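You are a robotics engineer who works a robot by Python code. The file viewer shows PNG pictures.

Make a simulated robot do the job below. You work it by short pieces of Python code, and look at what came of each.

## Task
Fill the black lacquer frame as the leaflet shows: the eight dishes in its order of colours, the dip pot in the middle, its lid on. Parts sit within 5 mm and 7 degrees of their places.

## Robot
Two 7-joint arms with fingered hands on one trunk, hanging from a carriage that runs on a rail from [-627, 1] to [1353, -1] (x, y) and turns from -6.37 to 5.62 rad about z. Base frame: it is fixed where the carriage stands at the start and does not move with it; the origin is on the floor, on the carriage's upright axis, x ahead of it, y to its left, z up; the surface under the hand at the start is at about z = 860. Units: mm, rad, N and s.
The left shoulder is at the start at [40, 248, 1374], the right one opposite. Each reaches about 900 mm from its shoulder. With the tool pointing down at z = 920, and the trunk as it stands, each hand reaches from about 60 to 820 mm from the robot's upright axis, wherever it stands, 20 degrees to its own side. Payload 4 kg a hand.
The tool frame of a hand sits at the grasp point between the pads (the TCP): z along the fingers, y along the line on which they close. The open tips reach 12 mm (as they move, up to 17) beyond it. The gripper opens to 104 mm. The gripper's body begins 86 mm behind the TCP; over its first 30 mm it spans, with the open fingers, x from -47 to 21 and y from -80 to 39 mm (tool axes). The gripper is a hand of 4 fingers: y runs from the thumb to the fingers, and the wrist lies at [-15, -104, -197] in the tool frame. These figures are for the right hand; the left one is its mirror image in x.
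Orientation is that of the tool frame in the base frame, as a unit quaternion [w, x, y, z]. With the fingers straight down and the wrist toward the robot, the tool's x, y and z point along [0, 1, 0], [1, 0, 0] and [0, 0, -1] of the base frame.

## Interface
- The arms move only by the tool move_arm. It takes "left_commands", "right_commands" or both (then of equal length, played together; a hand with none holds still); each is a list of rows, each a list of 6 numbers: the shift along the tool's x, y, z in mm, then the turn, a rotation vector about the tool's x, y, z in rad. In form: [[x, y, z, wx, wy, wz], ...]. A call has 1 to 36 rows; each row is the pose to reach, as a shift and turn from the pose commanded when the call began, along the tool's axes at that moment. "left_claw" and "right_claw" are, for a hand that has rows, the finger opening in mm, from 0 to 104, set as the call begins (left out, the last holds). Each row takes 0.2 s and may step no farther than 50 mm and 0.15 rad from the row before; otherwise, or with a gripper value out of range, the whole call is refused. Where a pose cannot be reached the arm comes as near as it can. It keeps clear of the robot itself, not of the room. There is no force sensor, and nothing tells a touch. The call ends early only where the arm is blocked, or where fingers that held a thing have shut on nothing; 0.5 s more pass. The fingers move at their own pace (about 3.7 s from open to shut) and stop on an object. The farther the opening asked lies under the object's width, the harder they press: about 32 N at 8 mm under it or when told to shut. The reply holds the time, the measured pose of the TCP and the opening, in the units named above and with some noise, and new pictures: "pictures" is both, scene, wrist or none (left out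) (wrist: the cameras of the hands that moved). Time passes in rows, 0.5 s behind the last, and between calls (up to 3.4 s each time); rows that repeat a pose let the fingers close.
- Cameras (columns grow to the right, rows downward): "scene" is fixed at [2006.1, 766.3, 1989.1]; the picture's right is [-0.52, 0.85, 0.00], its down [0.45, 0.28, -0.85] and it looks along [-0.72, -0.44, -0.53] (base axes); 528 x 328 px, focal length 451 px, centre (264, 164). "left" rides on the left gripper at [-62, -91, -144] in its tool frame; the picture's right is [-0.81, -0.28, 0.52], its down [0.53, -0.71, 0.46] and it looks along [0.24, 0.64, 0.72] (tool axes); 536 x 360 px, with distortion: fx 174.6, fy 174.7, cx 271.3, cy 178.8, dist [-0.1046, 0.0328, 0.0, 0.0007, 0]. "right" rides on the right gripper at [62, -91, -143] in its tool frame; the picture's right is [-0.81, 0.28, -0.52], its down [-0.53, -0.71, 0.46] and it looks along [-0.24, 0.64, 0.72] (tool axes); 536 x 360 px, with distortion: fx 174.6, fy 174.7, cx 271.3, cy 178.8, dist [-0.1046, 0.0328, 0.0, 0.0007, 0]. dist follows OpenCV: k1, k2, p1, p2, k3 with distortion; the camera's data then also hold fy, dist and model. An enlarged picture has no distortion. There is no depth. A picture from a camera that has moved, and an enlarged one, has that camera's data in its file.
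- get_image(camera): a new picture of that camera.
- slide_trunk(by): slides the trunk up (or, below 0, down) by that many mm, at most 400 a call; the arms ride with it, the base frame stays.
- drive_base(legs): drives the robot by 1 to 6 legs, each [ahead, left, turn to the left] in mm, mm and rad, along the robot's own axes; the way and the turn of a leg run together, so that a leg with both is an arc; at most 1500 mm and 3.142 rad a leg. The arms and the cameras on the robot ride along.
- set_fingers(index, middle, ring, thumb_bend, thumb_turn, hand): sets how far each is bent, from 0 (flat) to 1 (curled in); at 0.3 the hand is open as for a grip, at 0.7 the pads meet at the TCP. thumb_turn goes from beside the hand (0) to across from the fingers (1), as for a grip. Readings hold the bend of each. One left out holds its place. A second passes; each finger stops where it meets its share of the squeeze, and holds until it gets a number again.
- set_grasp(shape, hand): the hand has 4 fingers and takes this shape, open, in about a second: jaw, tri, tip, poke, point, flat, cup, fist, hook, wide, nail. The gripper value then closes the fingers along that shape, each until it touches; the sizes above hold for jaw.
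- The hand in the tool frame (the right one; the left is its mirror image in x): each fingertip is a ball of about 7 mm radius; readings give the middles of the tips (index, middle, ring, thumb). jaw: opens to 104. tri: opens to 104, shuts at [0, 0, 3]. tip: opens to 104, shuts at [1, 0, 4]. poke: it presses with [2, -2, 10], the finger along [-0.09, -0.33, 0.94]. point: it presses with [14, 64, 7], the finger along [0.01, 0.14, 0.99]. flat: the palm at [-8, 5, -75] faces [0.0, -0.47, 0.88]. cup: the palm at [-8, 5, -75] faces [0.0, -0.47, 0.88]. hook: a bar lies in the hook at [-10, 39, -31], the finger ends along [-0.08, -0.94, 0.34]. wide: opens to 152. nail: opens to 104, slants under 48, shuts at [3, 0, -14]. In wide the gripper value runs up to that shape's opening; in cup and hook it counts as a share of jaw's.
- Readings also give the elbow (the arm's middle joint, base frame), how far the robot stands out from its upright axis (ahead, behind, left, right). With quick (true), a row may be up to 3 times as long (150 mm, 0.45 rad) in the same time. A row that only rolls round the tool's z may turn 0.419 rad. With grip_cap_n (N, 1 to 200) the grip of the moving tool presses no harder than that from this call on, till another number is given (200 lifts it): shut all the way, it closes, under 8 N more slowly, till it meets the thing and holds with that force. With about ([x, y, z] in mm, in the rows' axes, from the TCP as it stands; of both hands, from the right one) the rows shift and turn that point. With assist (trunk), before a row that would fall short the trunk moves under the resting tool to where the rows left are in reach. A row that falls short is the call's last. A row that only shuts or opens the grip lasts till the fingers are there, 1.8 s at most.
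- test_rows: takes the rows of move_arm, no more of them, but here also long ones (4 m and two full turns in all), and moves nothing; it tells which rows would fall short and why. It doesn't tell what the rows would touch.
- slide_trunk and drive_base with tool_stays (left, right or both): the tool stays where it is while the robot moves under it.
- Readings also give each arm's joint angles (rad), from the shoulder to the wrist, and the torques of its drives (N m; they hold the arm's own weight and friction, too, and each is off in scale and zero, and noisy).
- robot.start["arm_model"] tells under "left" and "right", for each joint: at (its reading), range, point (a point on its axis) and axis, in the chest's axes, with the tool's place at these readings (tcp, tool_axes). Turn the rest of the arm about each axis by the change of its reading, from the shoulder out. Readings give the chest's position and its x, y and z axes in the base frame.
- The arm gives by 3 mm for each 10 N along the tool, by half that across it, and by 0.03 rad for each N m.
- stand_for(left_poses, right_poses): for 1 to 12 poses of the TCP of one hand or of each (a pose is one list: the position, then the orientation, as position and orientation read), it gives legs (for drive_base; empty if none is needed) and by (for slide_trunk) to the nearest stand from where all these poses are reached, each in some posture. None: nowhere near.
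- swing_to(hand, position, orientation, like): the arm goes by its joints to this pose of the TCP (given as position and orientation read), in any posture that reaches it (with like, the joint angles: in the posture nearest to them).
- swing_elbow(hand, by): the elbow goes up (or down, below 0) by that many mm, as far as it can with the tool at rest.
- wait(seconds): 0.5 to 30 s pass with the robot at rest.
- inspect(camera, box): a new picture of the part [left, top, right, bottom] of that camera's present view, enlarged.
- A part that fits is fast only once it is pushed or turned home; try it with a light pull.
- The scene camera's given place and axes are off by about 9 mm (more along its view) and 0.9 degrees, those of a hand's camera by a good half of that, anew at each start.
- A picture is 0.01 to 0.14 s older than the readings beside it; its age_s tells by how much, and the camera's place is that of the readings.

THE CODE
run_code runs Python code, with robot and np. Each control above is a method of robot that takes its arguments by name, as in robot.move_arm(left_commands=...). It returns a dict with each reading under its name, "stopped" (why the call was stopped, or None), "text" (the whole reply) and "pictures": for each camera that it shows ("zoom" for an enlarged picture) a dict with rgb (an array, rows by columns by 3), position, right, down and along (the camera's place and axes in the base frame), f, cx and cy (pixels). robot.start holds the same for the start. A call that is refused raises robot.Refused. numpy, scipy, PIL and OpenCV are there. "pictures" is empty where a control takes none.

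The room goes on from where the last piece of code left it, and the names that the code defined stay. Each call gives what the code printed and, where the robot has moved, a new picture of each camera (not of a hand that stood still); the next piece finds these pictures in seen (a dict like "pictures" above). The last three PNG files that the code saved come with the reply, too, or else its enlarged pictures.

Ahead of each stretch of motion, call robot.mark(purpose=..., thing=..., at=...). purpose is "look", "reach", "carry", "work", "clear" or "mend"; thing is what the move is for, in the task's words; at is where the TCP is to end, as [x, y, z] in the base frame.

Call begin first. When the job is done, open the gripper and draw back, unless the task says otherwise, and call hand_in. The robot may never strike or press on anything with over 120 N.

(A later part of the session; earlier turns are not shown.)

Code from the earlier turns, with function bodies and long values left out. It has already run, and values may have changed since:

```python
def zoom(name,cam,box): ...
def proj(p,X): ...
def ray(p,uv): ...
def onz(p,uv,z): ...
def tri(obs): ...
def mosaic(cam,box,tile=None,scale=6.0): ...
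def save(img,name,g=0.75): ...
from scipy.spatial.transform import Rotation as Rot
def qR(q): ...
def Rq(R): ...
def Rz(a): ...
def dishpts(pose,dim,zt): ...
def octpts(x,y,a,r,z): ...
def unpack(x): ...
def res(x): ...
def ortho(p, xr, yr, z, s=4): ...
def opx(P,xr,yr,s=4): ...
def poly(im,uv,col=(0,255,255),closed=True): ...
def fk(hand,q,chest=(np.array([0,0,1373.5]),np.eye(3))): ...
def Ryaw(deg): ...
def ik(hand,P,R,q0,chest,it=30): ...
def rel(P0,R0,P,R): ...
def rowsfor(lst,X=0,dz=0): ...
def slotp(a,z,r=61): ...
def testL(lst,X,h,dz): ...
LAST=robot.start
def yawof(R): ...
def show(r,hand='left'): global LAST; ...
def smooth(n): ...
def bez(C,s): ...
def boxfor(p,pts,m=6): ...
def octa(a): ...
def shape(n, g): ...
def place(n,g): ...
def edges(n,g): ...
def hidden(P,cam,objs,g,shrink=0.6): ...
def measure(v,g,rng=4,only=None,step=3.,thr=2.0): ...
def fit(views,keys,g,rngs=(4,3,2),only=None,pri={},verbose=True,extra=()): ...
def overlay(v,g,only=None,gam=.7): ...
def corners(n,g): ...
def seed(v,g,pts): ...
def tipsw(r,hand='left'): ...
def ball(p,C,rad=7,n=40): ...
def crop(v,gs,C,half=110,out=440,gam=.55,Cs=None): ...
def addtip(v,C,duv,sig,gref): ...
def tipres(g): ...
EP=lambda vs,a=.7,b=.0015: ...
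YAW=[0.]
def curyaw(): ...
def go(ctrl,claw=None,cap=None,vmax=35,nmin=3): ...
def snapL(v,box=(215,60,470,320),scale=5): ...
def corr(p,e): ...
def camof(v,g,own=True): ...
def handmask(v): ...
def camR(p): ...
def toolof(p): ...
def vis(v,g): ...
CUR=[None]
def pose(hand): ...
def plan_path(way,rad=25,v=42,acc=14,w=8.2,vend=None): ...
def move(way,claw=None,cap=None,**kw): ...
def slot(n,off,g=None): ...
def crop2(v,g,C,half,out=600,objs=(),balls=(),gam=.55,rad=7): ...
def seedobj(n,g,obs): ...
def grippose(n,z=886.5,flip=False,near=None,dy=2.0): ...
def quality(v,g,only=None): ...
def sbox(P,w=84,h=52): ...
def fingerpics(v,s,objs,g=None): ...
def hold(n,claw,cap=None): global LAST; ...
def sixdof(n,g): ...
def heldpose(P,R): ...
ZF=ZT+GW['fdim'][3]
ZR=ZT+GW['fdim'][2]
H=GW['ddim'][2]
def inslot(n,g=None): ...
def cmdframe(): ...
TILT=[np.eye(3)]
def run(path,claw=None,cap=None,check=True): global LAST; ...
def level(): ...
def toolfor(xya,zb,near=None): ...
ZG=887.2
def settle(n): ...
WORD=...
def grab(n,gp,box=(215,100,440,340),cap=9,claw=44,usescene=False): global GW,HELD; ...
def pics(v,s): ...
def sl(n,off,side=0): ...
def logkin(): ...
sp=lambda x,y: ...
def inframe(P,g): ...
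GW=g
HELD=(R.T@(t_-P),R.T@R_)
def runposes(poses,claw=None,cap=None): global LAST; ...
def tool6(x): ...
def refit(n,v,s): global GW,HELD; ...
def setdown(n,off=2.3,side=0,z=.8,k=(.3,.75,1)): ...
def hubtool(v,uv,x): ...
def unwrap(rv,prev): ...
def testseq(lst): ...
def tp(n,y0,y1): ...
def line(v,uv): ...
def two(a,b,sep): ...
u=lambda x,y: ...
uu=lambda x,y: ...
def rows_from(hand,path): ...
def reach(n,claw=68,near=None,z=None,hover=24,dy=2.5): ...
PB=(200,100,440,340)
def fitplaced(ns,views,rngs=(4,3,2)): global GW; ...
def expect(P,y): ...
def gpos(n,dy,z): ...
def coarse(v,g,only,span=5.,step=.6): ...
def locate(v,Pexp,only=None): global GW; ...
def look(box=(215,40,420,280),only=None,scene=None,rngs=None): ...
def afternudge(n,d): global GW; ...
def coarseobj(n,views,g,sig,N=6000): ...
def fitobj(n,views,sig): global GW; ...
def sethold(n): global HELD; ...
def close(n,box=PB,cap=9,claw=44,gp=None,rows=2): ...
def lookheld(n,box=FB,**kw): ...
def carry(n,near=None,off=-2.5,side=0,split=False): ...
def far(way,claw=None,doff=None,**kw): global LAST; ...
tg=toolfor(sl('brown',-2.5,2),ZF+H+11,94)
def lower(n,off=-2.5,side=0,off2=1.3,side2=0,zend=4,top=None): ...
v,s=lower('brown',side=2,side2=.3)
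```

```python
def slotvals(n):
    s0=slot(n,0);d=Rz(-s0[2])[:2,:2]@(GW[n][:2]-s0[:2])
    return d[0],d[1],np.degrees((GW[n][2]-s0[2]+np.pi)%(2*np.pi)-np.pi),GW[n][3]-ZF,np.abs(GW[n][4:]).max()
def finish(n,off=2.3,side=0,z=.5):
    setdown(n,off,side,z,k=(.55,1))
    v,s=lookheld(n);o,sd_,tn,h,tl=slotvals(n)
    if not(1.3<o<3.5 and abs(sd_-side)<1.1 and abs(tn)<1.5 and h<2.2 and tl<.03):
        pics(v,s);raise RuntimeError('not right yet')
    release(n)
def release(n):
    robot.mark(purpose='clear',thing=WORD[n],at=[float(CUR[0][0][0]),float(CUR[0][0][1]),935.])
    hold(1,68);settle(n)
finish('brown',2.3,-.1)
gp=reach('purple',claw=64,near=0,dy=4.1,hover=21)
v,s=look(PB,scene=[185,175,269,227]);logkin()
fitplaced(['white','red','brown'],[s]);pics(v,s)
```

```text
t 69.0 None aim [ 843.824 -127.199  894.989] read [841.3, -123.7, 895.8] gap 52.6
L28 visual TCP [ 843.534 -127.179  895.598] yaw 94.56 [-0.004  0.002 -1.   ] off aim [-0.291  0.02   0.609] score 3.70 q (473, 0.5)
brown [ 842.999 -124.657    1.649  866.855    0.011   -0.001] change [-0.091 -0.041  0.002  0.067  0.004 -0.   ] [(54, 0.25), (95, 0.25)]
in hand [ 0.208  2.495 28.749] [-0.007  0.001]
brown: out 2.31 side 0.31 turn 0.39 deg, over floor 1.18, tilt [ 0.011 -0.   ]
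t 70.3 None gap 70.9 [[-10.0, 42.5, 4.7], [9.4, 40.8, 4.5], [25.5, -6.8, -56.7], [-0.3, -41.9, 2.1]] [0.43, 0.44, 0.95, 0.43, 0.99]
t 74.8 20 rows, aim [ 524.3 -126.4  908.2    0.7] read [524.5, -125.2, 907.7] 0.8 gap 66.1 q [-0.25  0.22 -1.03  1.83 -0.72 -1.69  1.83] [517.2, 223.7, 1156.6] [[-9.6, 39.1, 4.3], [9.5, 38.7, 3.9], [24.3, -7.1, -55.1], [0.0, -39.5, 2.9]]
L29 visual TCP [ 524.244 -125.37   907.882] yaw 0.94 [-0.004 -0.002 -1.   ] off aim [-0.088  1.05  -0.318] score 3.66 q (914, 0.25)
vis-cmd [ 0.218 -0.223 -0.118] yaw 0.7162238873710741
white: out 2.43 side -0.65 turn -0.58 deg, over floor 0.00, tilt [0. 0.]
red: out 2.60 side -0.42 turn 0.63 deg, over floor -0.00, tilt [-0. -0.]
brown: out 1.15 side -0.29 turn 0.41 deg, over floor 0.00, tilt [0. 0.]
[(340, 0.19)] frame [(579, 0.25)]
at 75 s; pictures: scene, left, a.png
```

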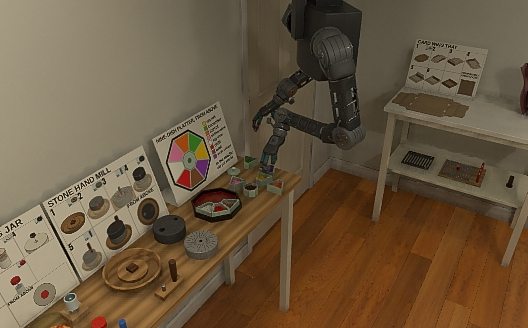

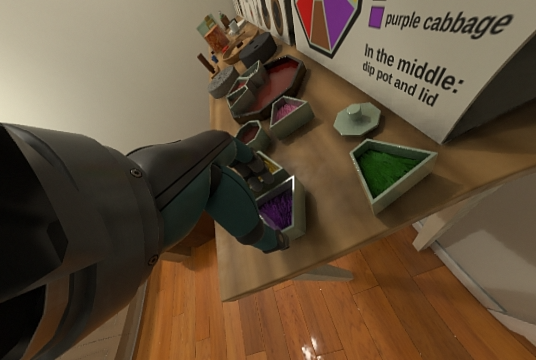

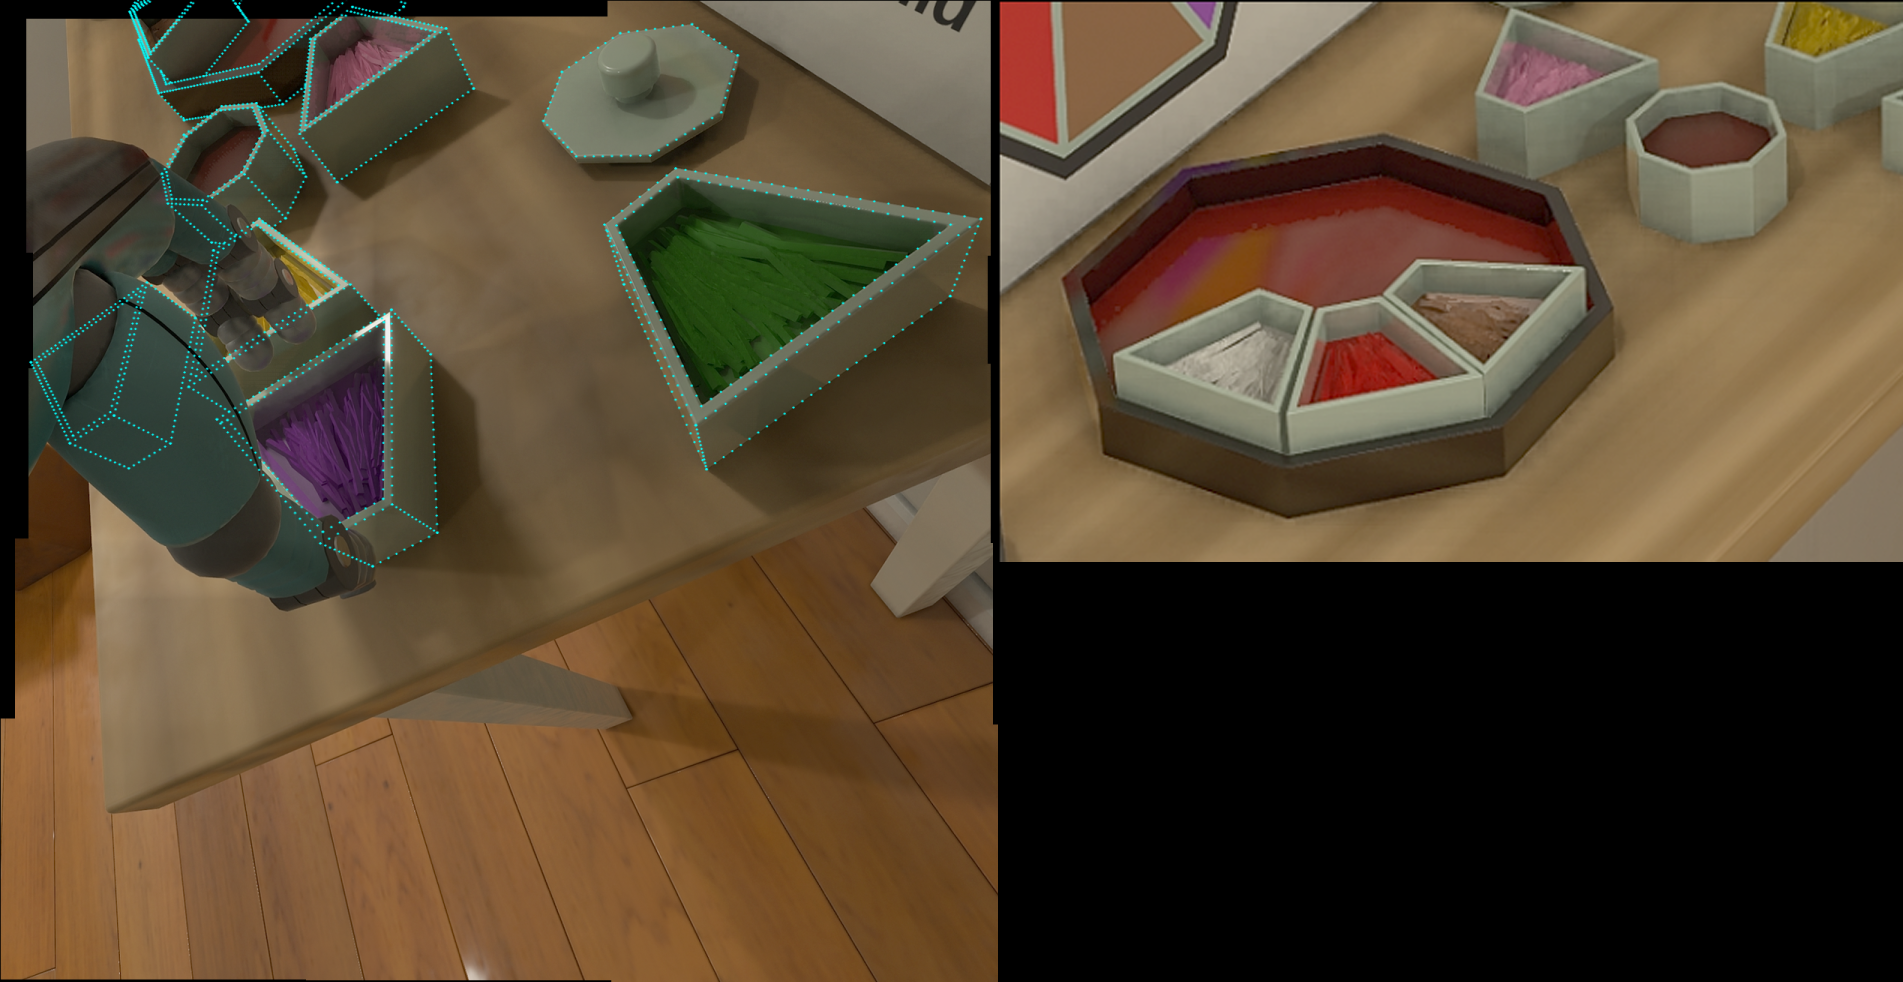

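```python
TILT[0]=np.eye(3)
r=move([gpos('purple',4.3,904),gpos('purple',4.5,895.2),gpos('purple',8,893.5),gpos('purple',15,893.5),gpos('purple',11,ZG)],v=5,acc=3,rad=1.5)
v,s=afternudge('purple',8.5)
save(fingerpics(v,s,['purple','yellow']),'a.png',1)
```

```text
t 76.9 9 rows, aim [ 517.4 -126.5  887.2    0.7] read [518.2, -126.3, 887.3] 0.3 gap 66.1 q [-0.25  0.19 -1.04  1.74 -0.74 -1.65  1.87]
L30 visual TCP [ 516.618 -127.052  886.934] yaw 0.41 [ 0.002  0.002 -1.   ] off aim [-0.814 -0.544 -0.266] score 3.72 q (649, 0.37)
{'L30': (90, 0.49), 'S30': (108, 0.26)}
purple [ 519.9616 -126.9327    0.0141] +- [0.0568 0.0664 0.0026]
dish in tool [ 0.026  3.282 29.225]
at 77 s; pictures: scene, left, a.png
```

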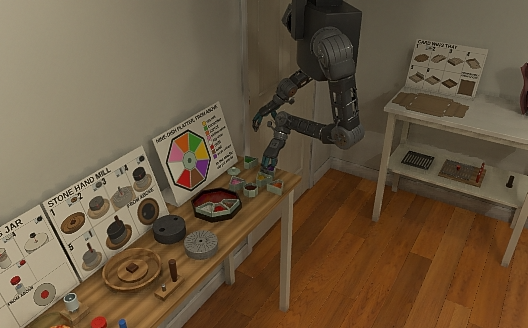

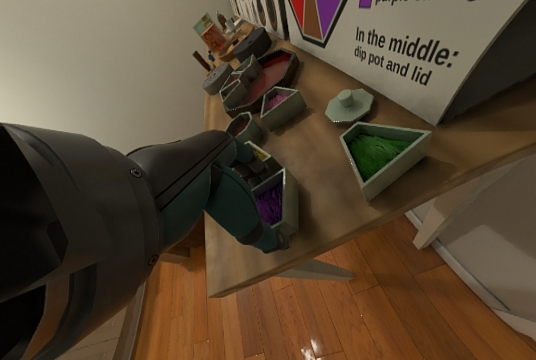

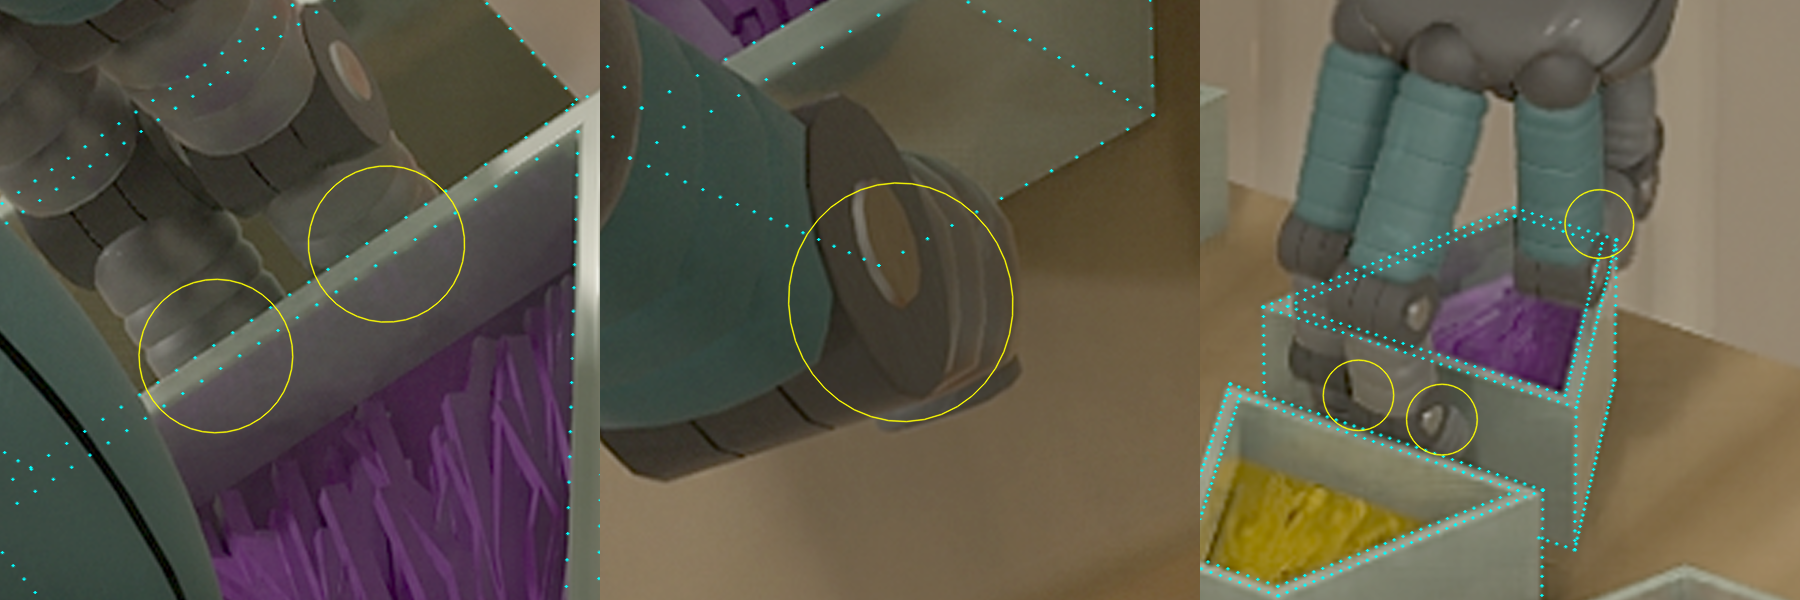

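```python
def gripok():
    assert 51<LAST['left_finger_gap']<56 and abs(HELD[0][0])<2 and 0<HELD[0][1]<4.5 and 27.5<HELD[0][2]<30.3,(LAST['left_finger_gap'],HELD[0])
def carry(n,near=None,off=-2.5,side=0):
    gripok()
    TILT[0]=np.eye(3);tg=toolfor(sl(n,off,side),ZF+H+8,near);P=CUR[0][0];zc=ZF+H+13+HELD[0][2];y=curyaw()
    robot.mark(purpose='carry',thing=WORD[n],at=[float(tg[0]),float(tg[1]),895.])
    way=[[P[0],P[1],zc,y],[tg[0],tg[1],zc,tg[3]],tg];kw=dict(rad=[18,25],v=34,acc=6,w=8.4)
    if len(plan_path(way,**kw))>36: kw['acc']=8
    far(way,doff=expect(tg,tg[3]),**kw)
    v,s=lookheld(n);pics(v,s);logkin();return v,s
v,s=close('purple')
v,s=carry('purple',near=-221,side=2.4)
```

```text
t 78.4 None gap 52.8 [[-8.8, 34.2, 3.8], [8.7, 33.1, 3.3], [24.9, -6.7, -63.2], [-0.6, -35.1, 3.1]] [0.5, 0.5, 1.0, 0.5, 1.0]
L31 visual TCP [ 516.621 -126.787  886.512] yaw 0.41 [ 0.002  0.002 -1.   ] off aim [ 0.003  0.265 -0.423] score 3.53 q (646, 0.3)
purple [ 519.023 -126.985   -0.001  857.782   -0.005    0.001] change [-0.938 -0.052 -0.015  0.066 -0.005  0.001] [(88, 0.75), (108, 0.25)]
in hand [-0.283  2.341 28.734] [0.008 0.003]
[[-8.8, 34.2, 3.8], [8.7, 33.1, 3.3], [24.9, -6.7, -63.2], [-0.6, -35.1, 3.1]]
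t 85.6 34 rows, aim [ 805.7 -152.   936.1 -220.4] read [800.7, -149.1, 936.4] 139.4 gap 52.8 q [ 1.1   0.51 -1.79  1.09  1.8  -1.49 -2.53] [809.1, 57.4, 1332.4] [[-8.8, 34.2, 3.8], [7.8, 33.5, 4.2], [25.1, -5.1, -64.4], [-0.6, -35.1, 3.1]]
L32 visual TCP [ 804.791 -152.371  935.731] yaw 139.41 [ 0.    -0.005 -1.   ] off aim [-0.869 -0.369 -0.333] score 3.62 q (663, 0.66)
purple [ 803.29  -150.845    2.427  906.899    0.001    0.008] change [ 0.079 -0.061  0.002 -0.088  0.005  0.001] [(102, 0.25), (143, 0.25)]
in hand [-0.288  2.242 28.823] [0.003 0.004]
purple: out -2.29 side 3.34 turn -0.03 deg, over floor 41.22, tilt [-0.005  0.006]
vis-cmd [ 4.748 -2.635 -0.444] yaw 139.56959459019149
at 86 s; pictures: scene, left, a.png
```

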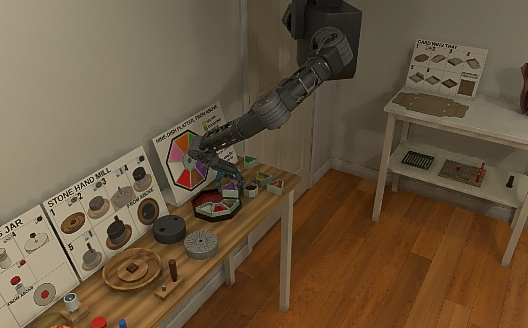

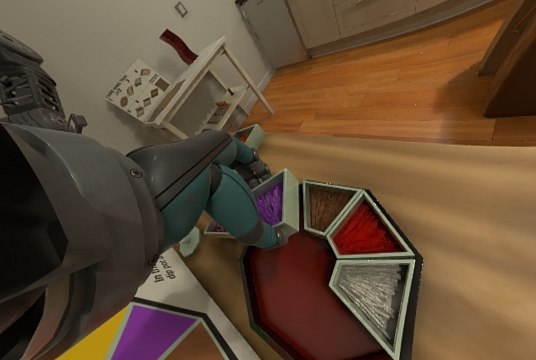

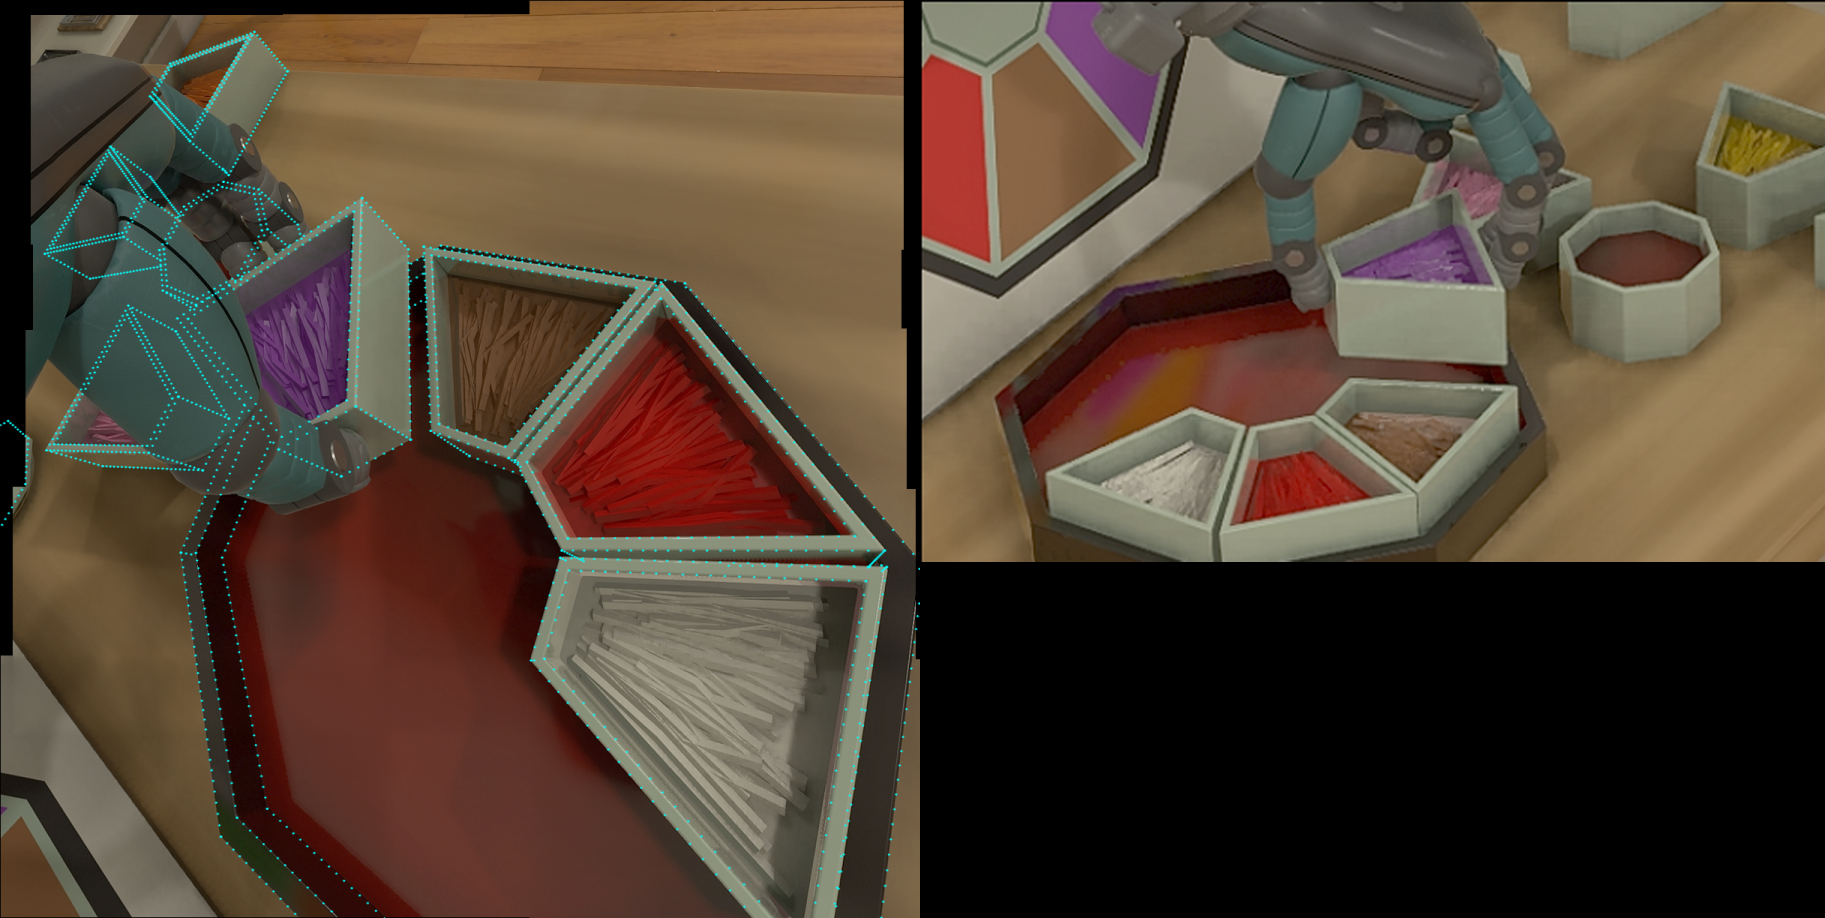

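```python
SIDEV=(v,s)
v,s=lower('purple',side=2.4,off2=1.5,side2=.3)
```

```text
t 87.6 9 rows, aim [ 803.9 -147.6  898.5 -220.6] read [799.3, -143.9, 899.5] 139.4 gap 52.8 q [ 1.03  0.45 -1.78  0.96  1.78 -1.46 -2.59]
L33 visual TCP [ 803.415 -147.037  898.413] yaw 139.49 [ 0.    -0.005 -1.   ] off aim [-0.501  0.551 -0.097] score 3.76 q (533, 1.0)
purple [ 801.681 -145.613    2.431  869.618    0.008    0.006] change [-0.226 -0.112  0.003  0.036  0.007 -0.002] [(59, 0.25), (104, 0.17)]
in hand [-0.055  2.341 28.787] [-0.004  0.002]
purple: out 2.35 side 0.44 turn 0.21 deg, over floor 3.94, tilt [0.001 0.01 ]
at 88 s; pictures: scene, left, a.png
```

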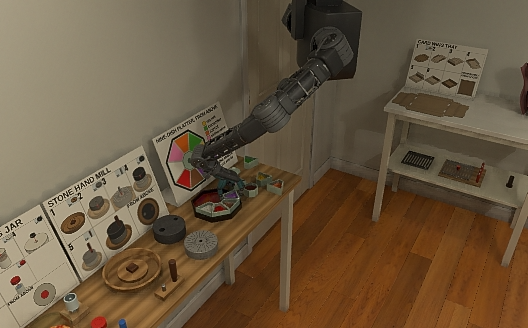

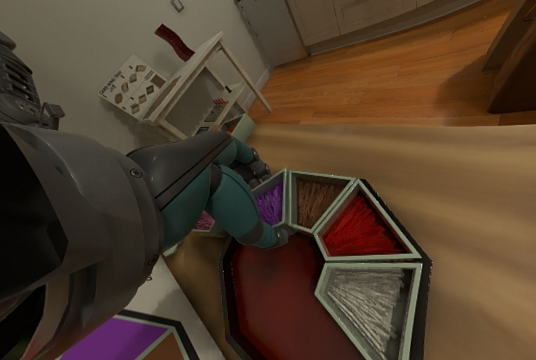

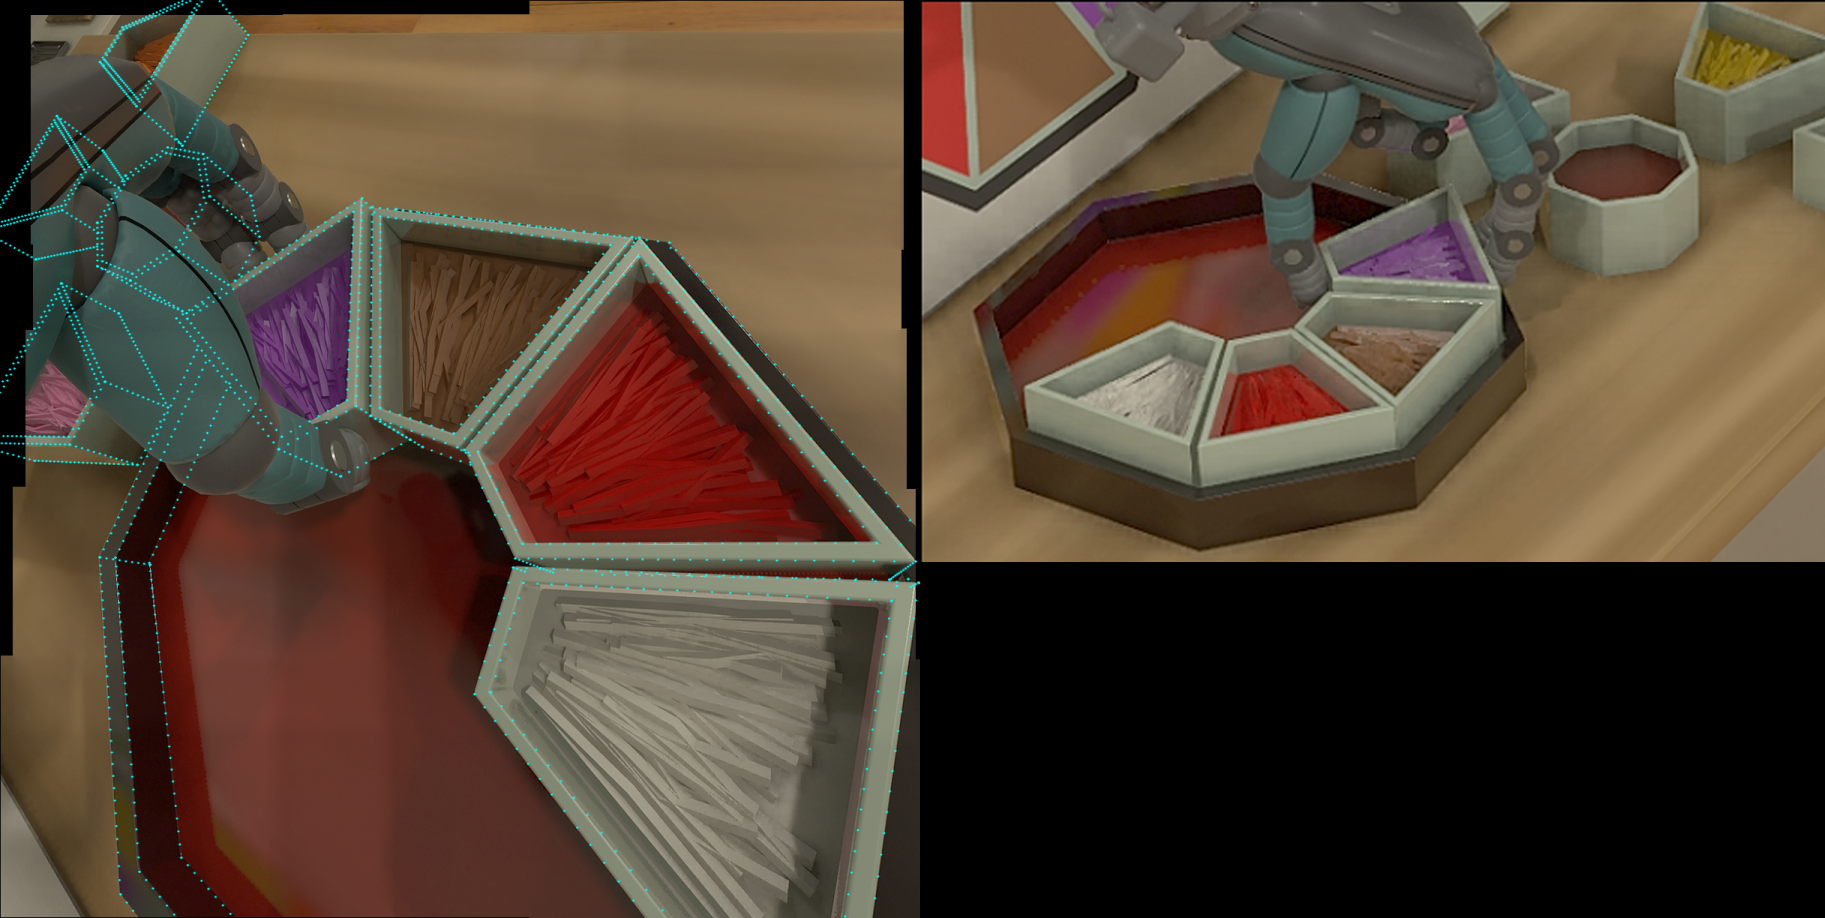

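```python
def refine(ns,lv,sv):
    global GW
    pri={n:(np.r_[GW[n][:3],ZF,0,0],np.array([2,2,.03,.1,.002,.002])) for n in ns}
    pri.update({'e'+v:(GW['e'+v].copy(),np.array([1,1,1,.003,.003,.003])) for v in lv})
    GW=fit(lv+sv,ns+['e'+v for v in lv],GW,rngs=(4,3,2),only=ns+['frame'],pri=pri,verbose=False)
    for n in ns: inslot(n)
    print([quality(v,GW,ns+['frame']) for v in lv+sv])
refine(['white','red','brown'],[v],[s]);CUR[0]=vis(v,GW);fitobj('purple',[v,s],[.8,.8,.015,.6,.025,.012]);sethold('purple');inslot('purple')
finish('purple',2.5,0)
gp=reach('yellow',claw=68,near=-180)
v,s=look(PB,scene=[185,175,269,227]);logkin()
fitplaced(['white','red','brown','purple'],[s]);pics(v,s)
```

```text
white: out 2.54 side -0.60 turn -0.63 deg, over floor 0.12, tilt [0.001 0.   ]
red: out 2.81 side -0.39 turn 0.71 deg, over floor 0.06, tilt [-0. -0.]
brown: out 0.93 side -0.58 turn 0.49 deg, over floor -0.08, tilt [0.    0.002]
[(459, 0.5), (801, 0.25)]
purple [ 801.264 -146.012    2.435  869.812    0.022    0.   ] change [-0.416 -0.399  0.004  0.194  0.015 -0.006] [(59, 0.25), (103, 0.25)]
in hand [ 0.505  2.514 28.647] [-0.018 -0.002]
purple: out 2.40 side 1.01 turn 0.45 deg, over floor 4.13, tilt [0.014 0.017]
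t 88.3 None aim [ 803.714 -146.794  894.834] read [799.4, -144.2, 894.6] gap 52.8
L34 visual TCP [ 804.046 -146.619  895.478] yaw 139.57 [ 0.01   0.011 -1.   ] off aim [0.332 0.175 0.644] score 3.60 q (522, 0.5)
purple [ 802.363 -144.727    2.433  866.446   -0.009    0.001] change [ 0.271  0.318 -0.002 -0.381 -0.012  0.003] [(39, 0.25), (93, 0.18)]
in hand [ 0.093  2.513 29.034] [-0.006  0.001]
purple: out 2.41 side -0.68 turn 0.33 deg, over floor 0.77, tilt [-0.007 -0.006]
t 89.5 None gap 67.3 [[-9.3, 41.4, 4.5], [8.6, 41.3, 4.2], [25.2, -6.8, -56.4], [0.2, -42.0, 2.7]] [0.44, 0.44, 0.96, 0.44, 0.99]
t 93.0 15 rows, aim [ 608.6 -117.1  911.2 -180.2] read [603.9, -117.9, 909.8] 179.7 gap 67.3 q [ 0.92  0.72 -1.82  1.69  1.69 -0.88 -1.6 ] [811.2, 139.9, 1307.7] [[-9.3, 41.4, 4.5], [8.6, 41.3, 4.2], [25.2, -6.8, -56.4], [0.2, -42.0, 2.7]]
L35 visual TCP [ 608.345 -117.154  909.756] yaw 179.61 [ 0.002  0.002 -1.   ] off aim [-0.266 -0.03  -1.444] score 3.32 q (533, 0.5)
vis-cmd [ 5.094 -0.043 -1.244] yaw 179.75444816260088
white: out 2.44 side -0.65 turn -0.57 deg, over floor 0.00, tilt [0. 0.]
red: out 2.56 side -0.30 turn 0.48 deg, over floor 0.00, tilt [-0. -0.]
brown: out 1.16 side -0.41 turn 0.41 deg, over floor 0.00, tilt [-0.  0.]
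purple: out 1.59 side -0.45 turn 0.27 deg, over floor 0.00, tilt [ 0. -0.]
[(406, 0.17)] frame [(514, 0.25)]
at 93 s; pictures: scene, left, a.png
```

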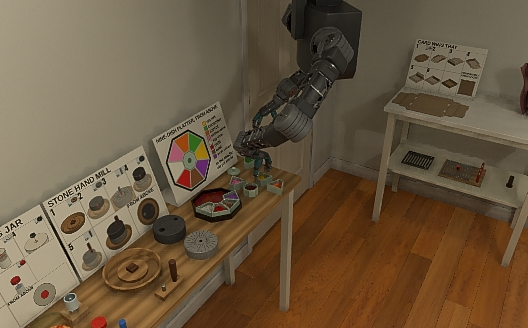

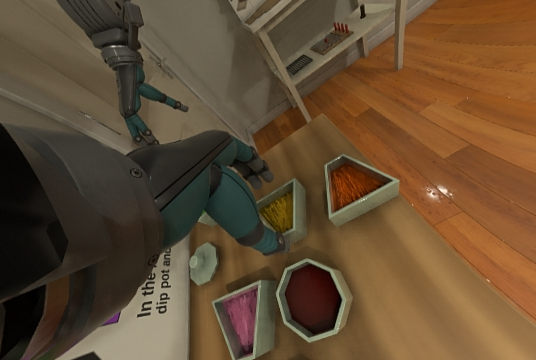

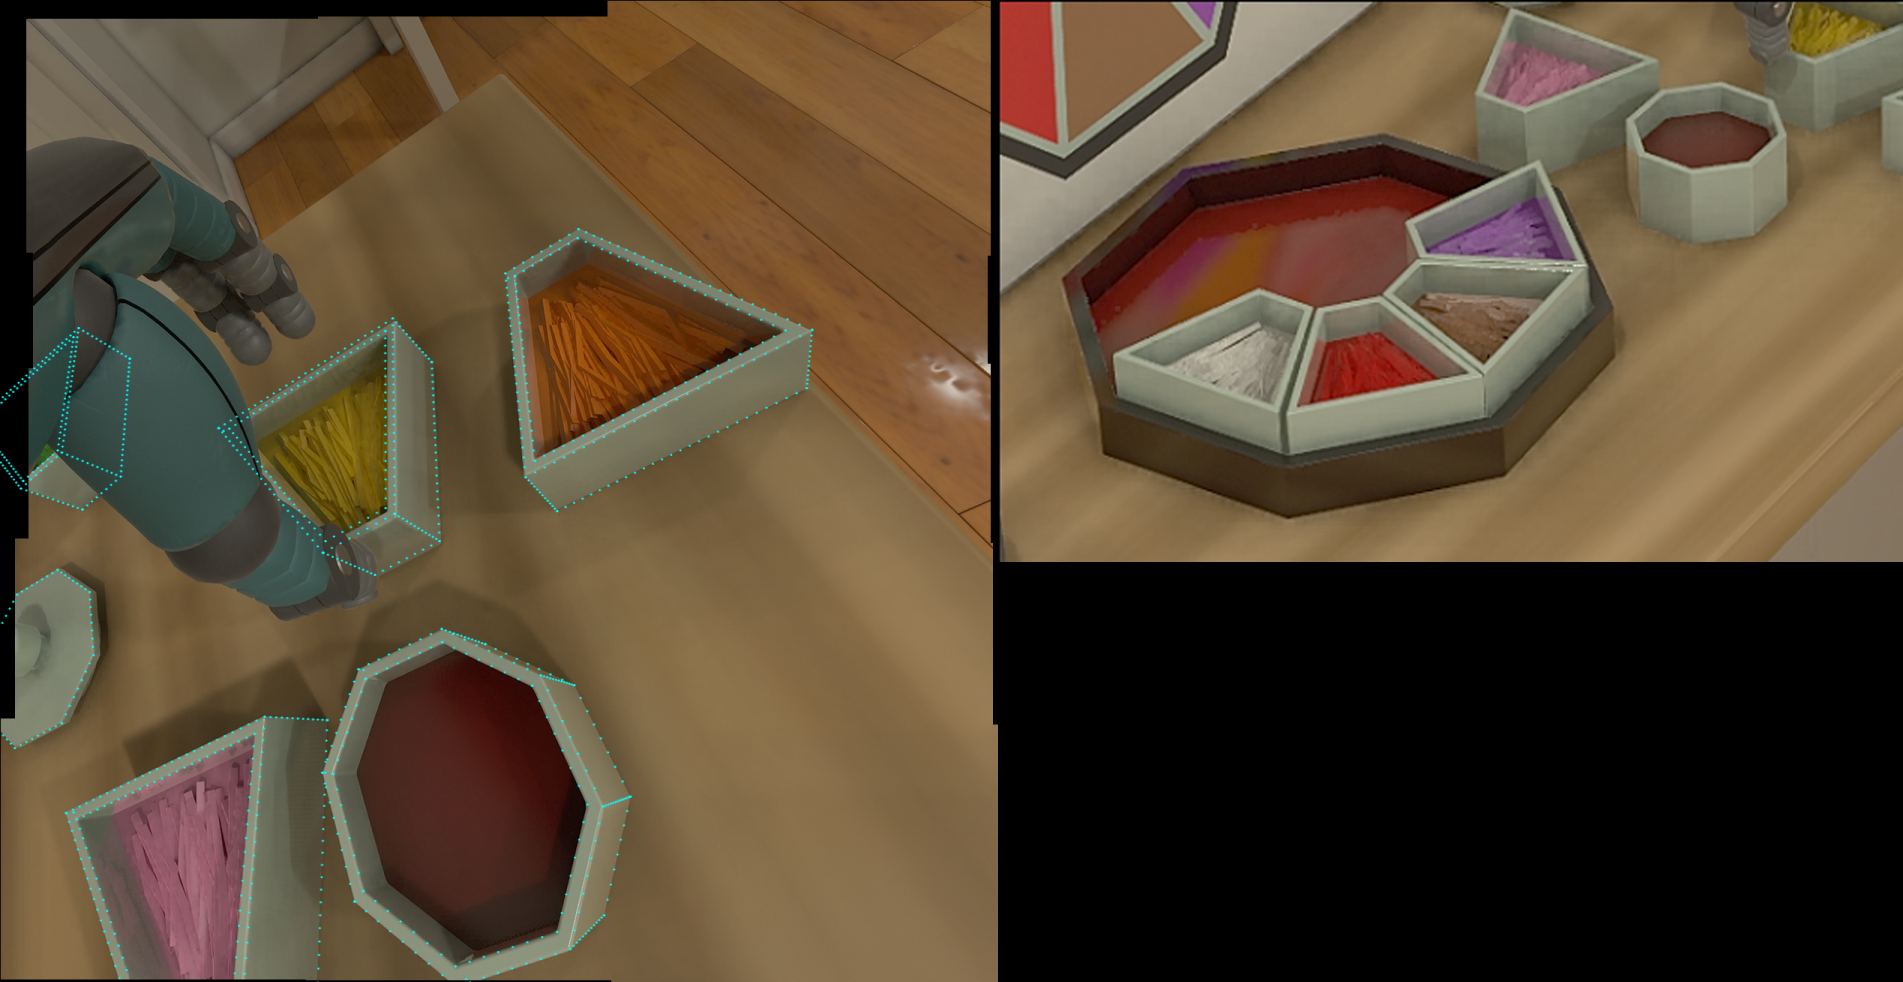

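```python
def grab(n,gp):
    TILT[0]=np.eye(3)
    move([[gp[0],gp[1],gp[2]+18,gp[3]],gp],v=10,acc=5,rad=3)
    return close(n,rows=3)
v,s=grab('yellow',gp)
v,s=carry('yellow',near=-176,side=2.2)
```

```text
t 94.3 5 rows, aim [ 608.6 -117.1  887.2 -180.2] read [602.8, -118.0, 888.1] 179.7 gap 67.3 q [ 0.88  0.69 -1.82  1.62  1.7  -0.87 -1.65]
t 95.6 None gap 53.2 [[-9.2, 33.3, 3.6], [7.4, 33.6, 4.0], [24.3, -6.7, -62.0], [0.1, -35.6, 2.5]] [0.49, 0.5, 0.99, 0.49, 1.0]
L36 visual TCP [ 607.687 -116.941  888.296] yaw 179.63 [ 0.003  0.002 -1.   ] off aim [-0.924  0.183  1.096] score 3.50 q (443, 0.5)
yellow [ 606.03  -116.771    3.131  857.791    0.004    0.002] change [-0.081  0.342 -0.006  0.075  0.004  0.002] [(101, 0.5), (63, 0.5)]
in hand [-0.09   1.756 30.5  ] [-0.007 -0.001]
[[-9.2, 33.3, 3.6], [7.4, 33.6, 4.0], [24.3, -6.7, -62.0], [0.1, -35.6, 2.5]]
Traceback (most recent call last):
  File "code63", line 6, in <module>
    v,s=carry('yellow',near=-176,side=2.2)
        ~~~~~^^^^^^^^^^^^^^^^^^^^^^^^^^^^^
  File "code60", line 4, in carry
    gripok()
    ~~~~~~^^
  File "code60", line 2, in gripok
    assert 51<LAST['left_finger_gap']<56 and abs(HELD[0][0])<2 and 0<HELD[0][1]<4.5 and 27.5<HELD[0][2]<30.3,(LAST['left_finger_gap'],HELD[0])
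           ^^^^^^^^^^^^^^^^^^^^^^^^^^^^^^^^^^^^^^^^^^^^^^^^^^^^^^^^^^^^^^^^^^^^^^^^^^^^^^^^^^^^^^^^^^^^^^^^^
AssertionError: (53.2, array([-0.09 ,  1.756, 30.5  ]))
at 96 s; pictures: scene, left, a.png
```

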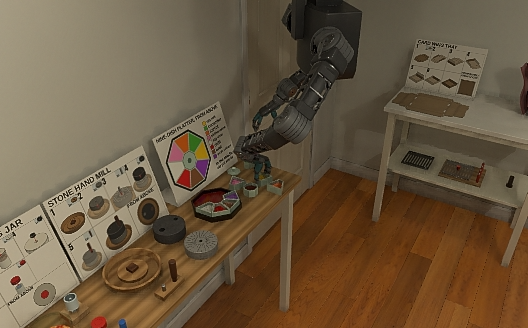

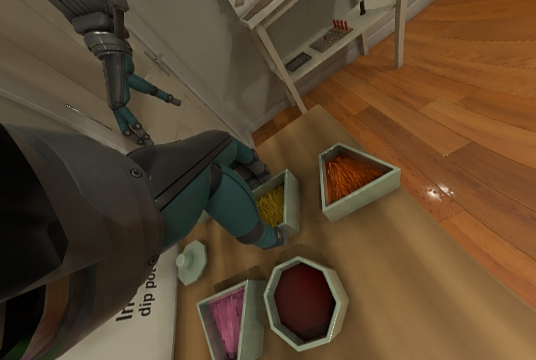

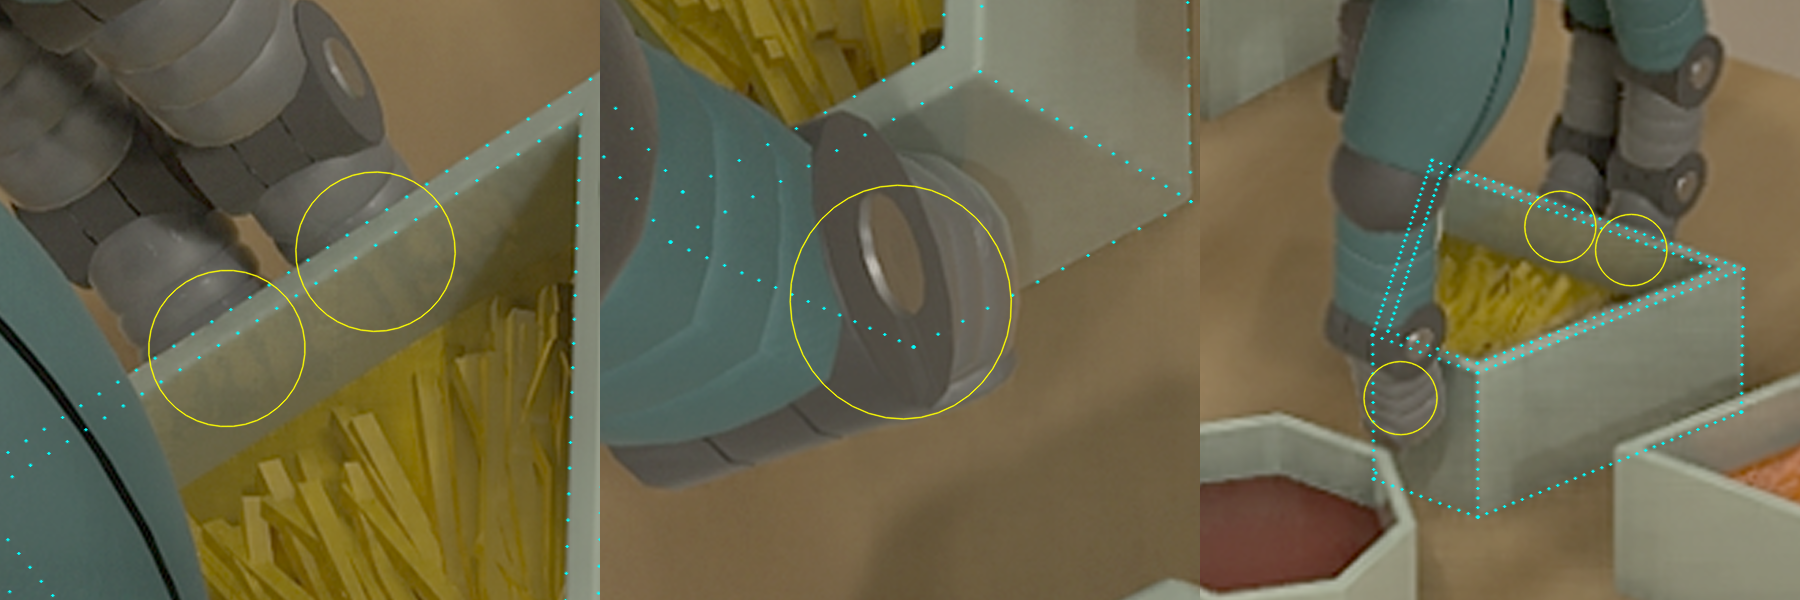

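```python
def gripok():
    assert 51<LAST['left_finger_gap']<56 and abs(HELD[0][0])<2 and 0<HELD[0][1]<4.5 and 27.5<HELD[0][2]<30.9,(LAST['left_finger_gap'],HELD[0])
v,s=carry('yellow',near=-176,side=2.2)
o,sd_,tn,h,tl=slotvals('yellow')
assert abs(o+2.5)<2.5 and abs(sd_-2.2)<2.5 and abs(tn)<2.5 and tl<.03 and quality(v,GW,['yellow'])[1]<=.55
v,s=lower('yellow',side=2.2,off2=1.8,side2=0)
```

```text
t 99.5 17 rows, aim [ 794.1 -190.9  937.8 -175.7] read [789.7, -191.8, 937.4] -175.9 gap 52.7 q [ 1.02  0.6  -1.65  1.12  1.99 -1.21 -1.99] [813.7, 89.2, 1321.4] [[-9.2, 33.3, 3.6], [8.6, 32.6, 5.0], [25.3, -4.8, -65.3], [1.2, -36.5, 3.5]]
L37 visual TCP [ 793.389 -191.435  937.329] yaw -175.88 [ 0.002 -0.002 -1.   ] off aim [-0.727 -0.497 -0.5  ] score 3.54 q (977, 0.5)
yellow [ 791.822 -192.072   -3.095  906.482   -0.008    0.   ] change [ 0.118 -0.554 -0.021 -0.343 -0.016 -0.001] [(98, 0.5), (91, 0.25)]
in hand [ 0.47   1.679 30.844] [ 0.01  -0.002]
yellow: out -1.89 side 3.25 turn -1.39 deg, over floor 40.80, tilt [-0.    -0.008]
vis-cmd [ 4.743 -1.104 -0.871] yaw -175.68878462302933
t 101.4 9 rows, aim [ 789.5 -188.4  900.5 -174.5] read [785.1, -188.3, 900.7] -174.4 gap 52.7 q [ 0.95  0.55 -1.63  1.01  1.99 -1.17 -2.04]
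L38 visual TCP [ 789.229 -188.177  900.641] yaw -174.42 [ 0.002 -0.001 -1.   ] off aim [-0.234  0.241  0.116] score 3.33 q (757, 0.61)
yellow [ 787.555 -188.137   -3.048  869.823   -0.005   -0.003] change [-0.124  0.69   0.021  0.029  0.004 -0.003] [(61, 0.5), (76, 0.25)]
in hand [-0.228  1.735 30.814] [ 0.006 -0.005]
yellow: out 2.09 side -0.98 turn 1.28 deg, over floor 4.14, tilt [ 0.003 -0.005]
at 101 s; pictures: scene, left, a.png
```

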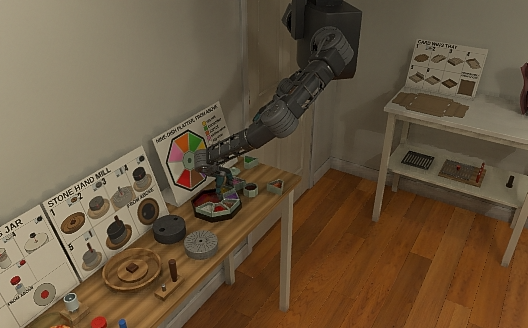

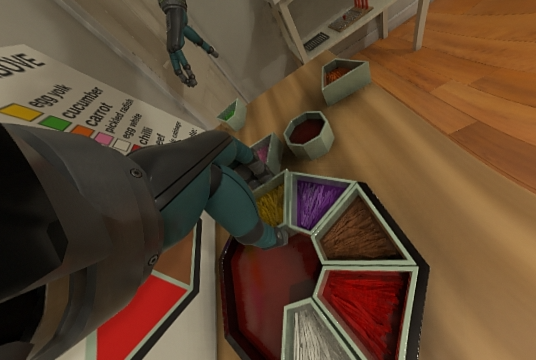

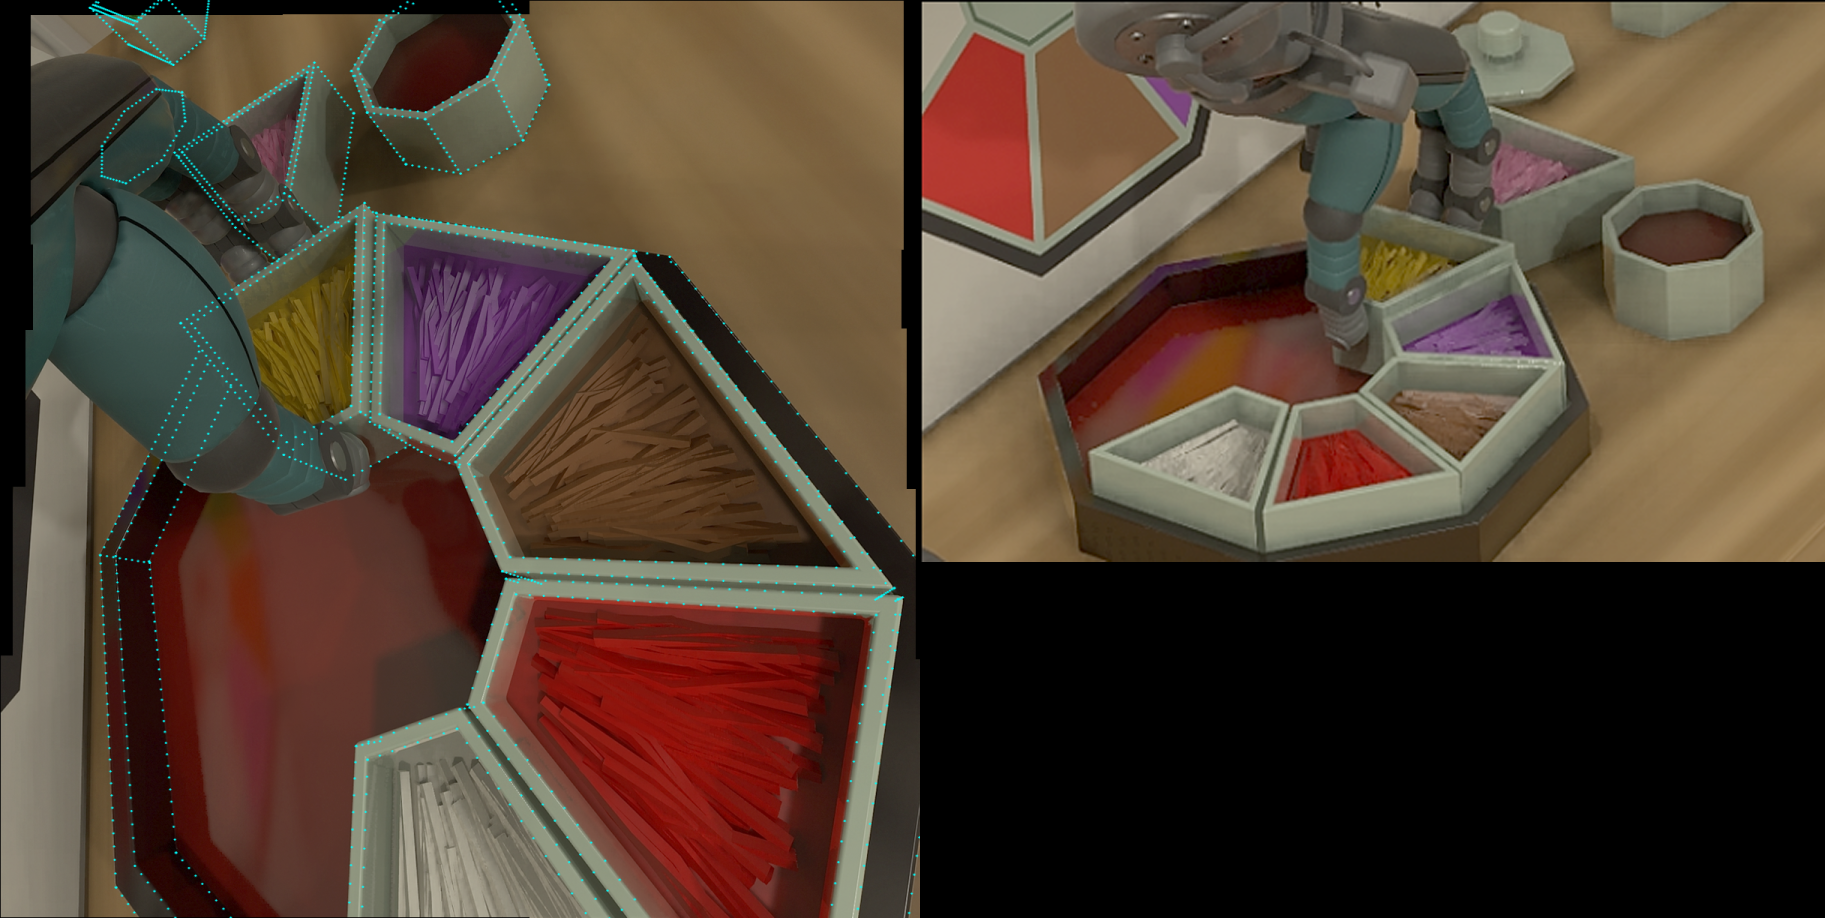

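```python
finish('yellow',2.8,-.3,z=0)
gp=reach('green',claw=68,near=-170,z=886.8)
v,s=look(PB,scene=[185,175,269,227]);logkin()
fitplaced(['white','red','brown','purple','yellow'],[s]);pics(v,s)
```

```text
t 102.1 None aim [ 788.566 -188.942  896.497] read [783.6, -187.2, 897.3] gap 52.7
L39 visual TCP [ 788.533 -187.898  896.313] yaw -175.40 [ 0.003 -0.    -1.   ] off aim [-0.033  1.044 -0.183] score 3.36 q (746, 0.62)
yellow [ 786.802 -186.665   -3.086  865.363   -0.031    0.001] change [-0.066  1.149 -0.021 -0.132 -0.025  0.003] [(38, 0.5), (54, 0.5)]
in hand [-1.378  1.709 30.946] [ 0.031 -0.001]
yellow: out 2.74 side -2.50 turn -0.87 deg, over floor -0.32, tilt [ 0.001 -0.031]
Traceback (most recent call last):
  File "code65", line 1, in <module>
    finish('yellow',2.8,-.3,z=0)
    ~~~~~~^^^^^^^^^^^^^^^^^^^^^^
  File "code58", line 8, in finish
    pics(v,s);raise RuntimeError('not right yet')
              ^^^^^^^^^^^^^^^^^^^^^^^^^^^^^^^^^^^
RuntimeError: not right yet
at 102 s; pictures: scene, left, a.png
```

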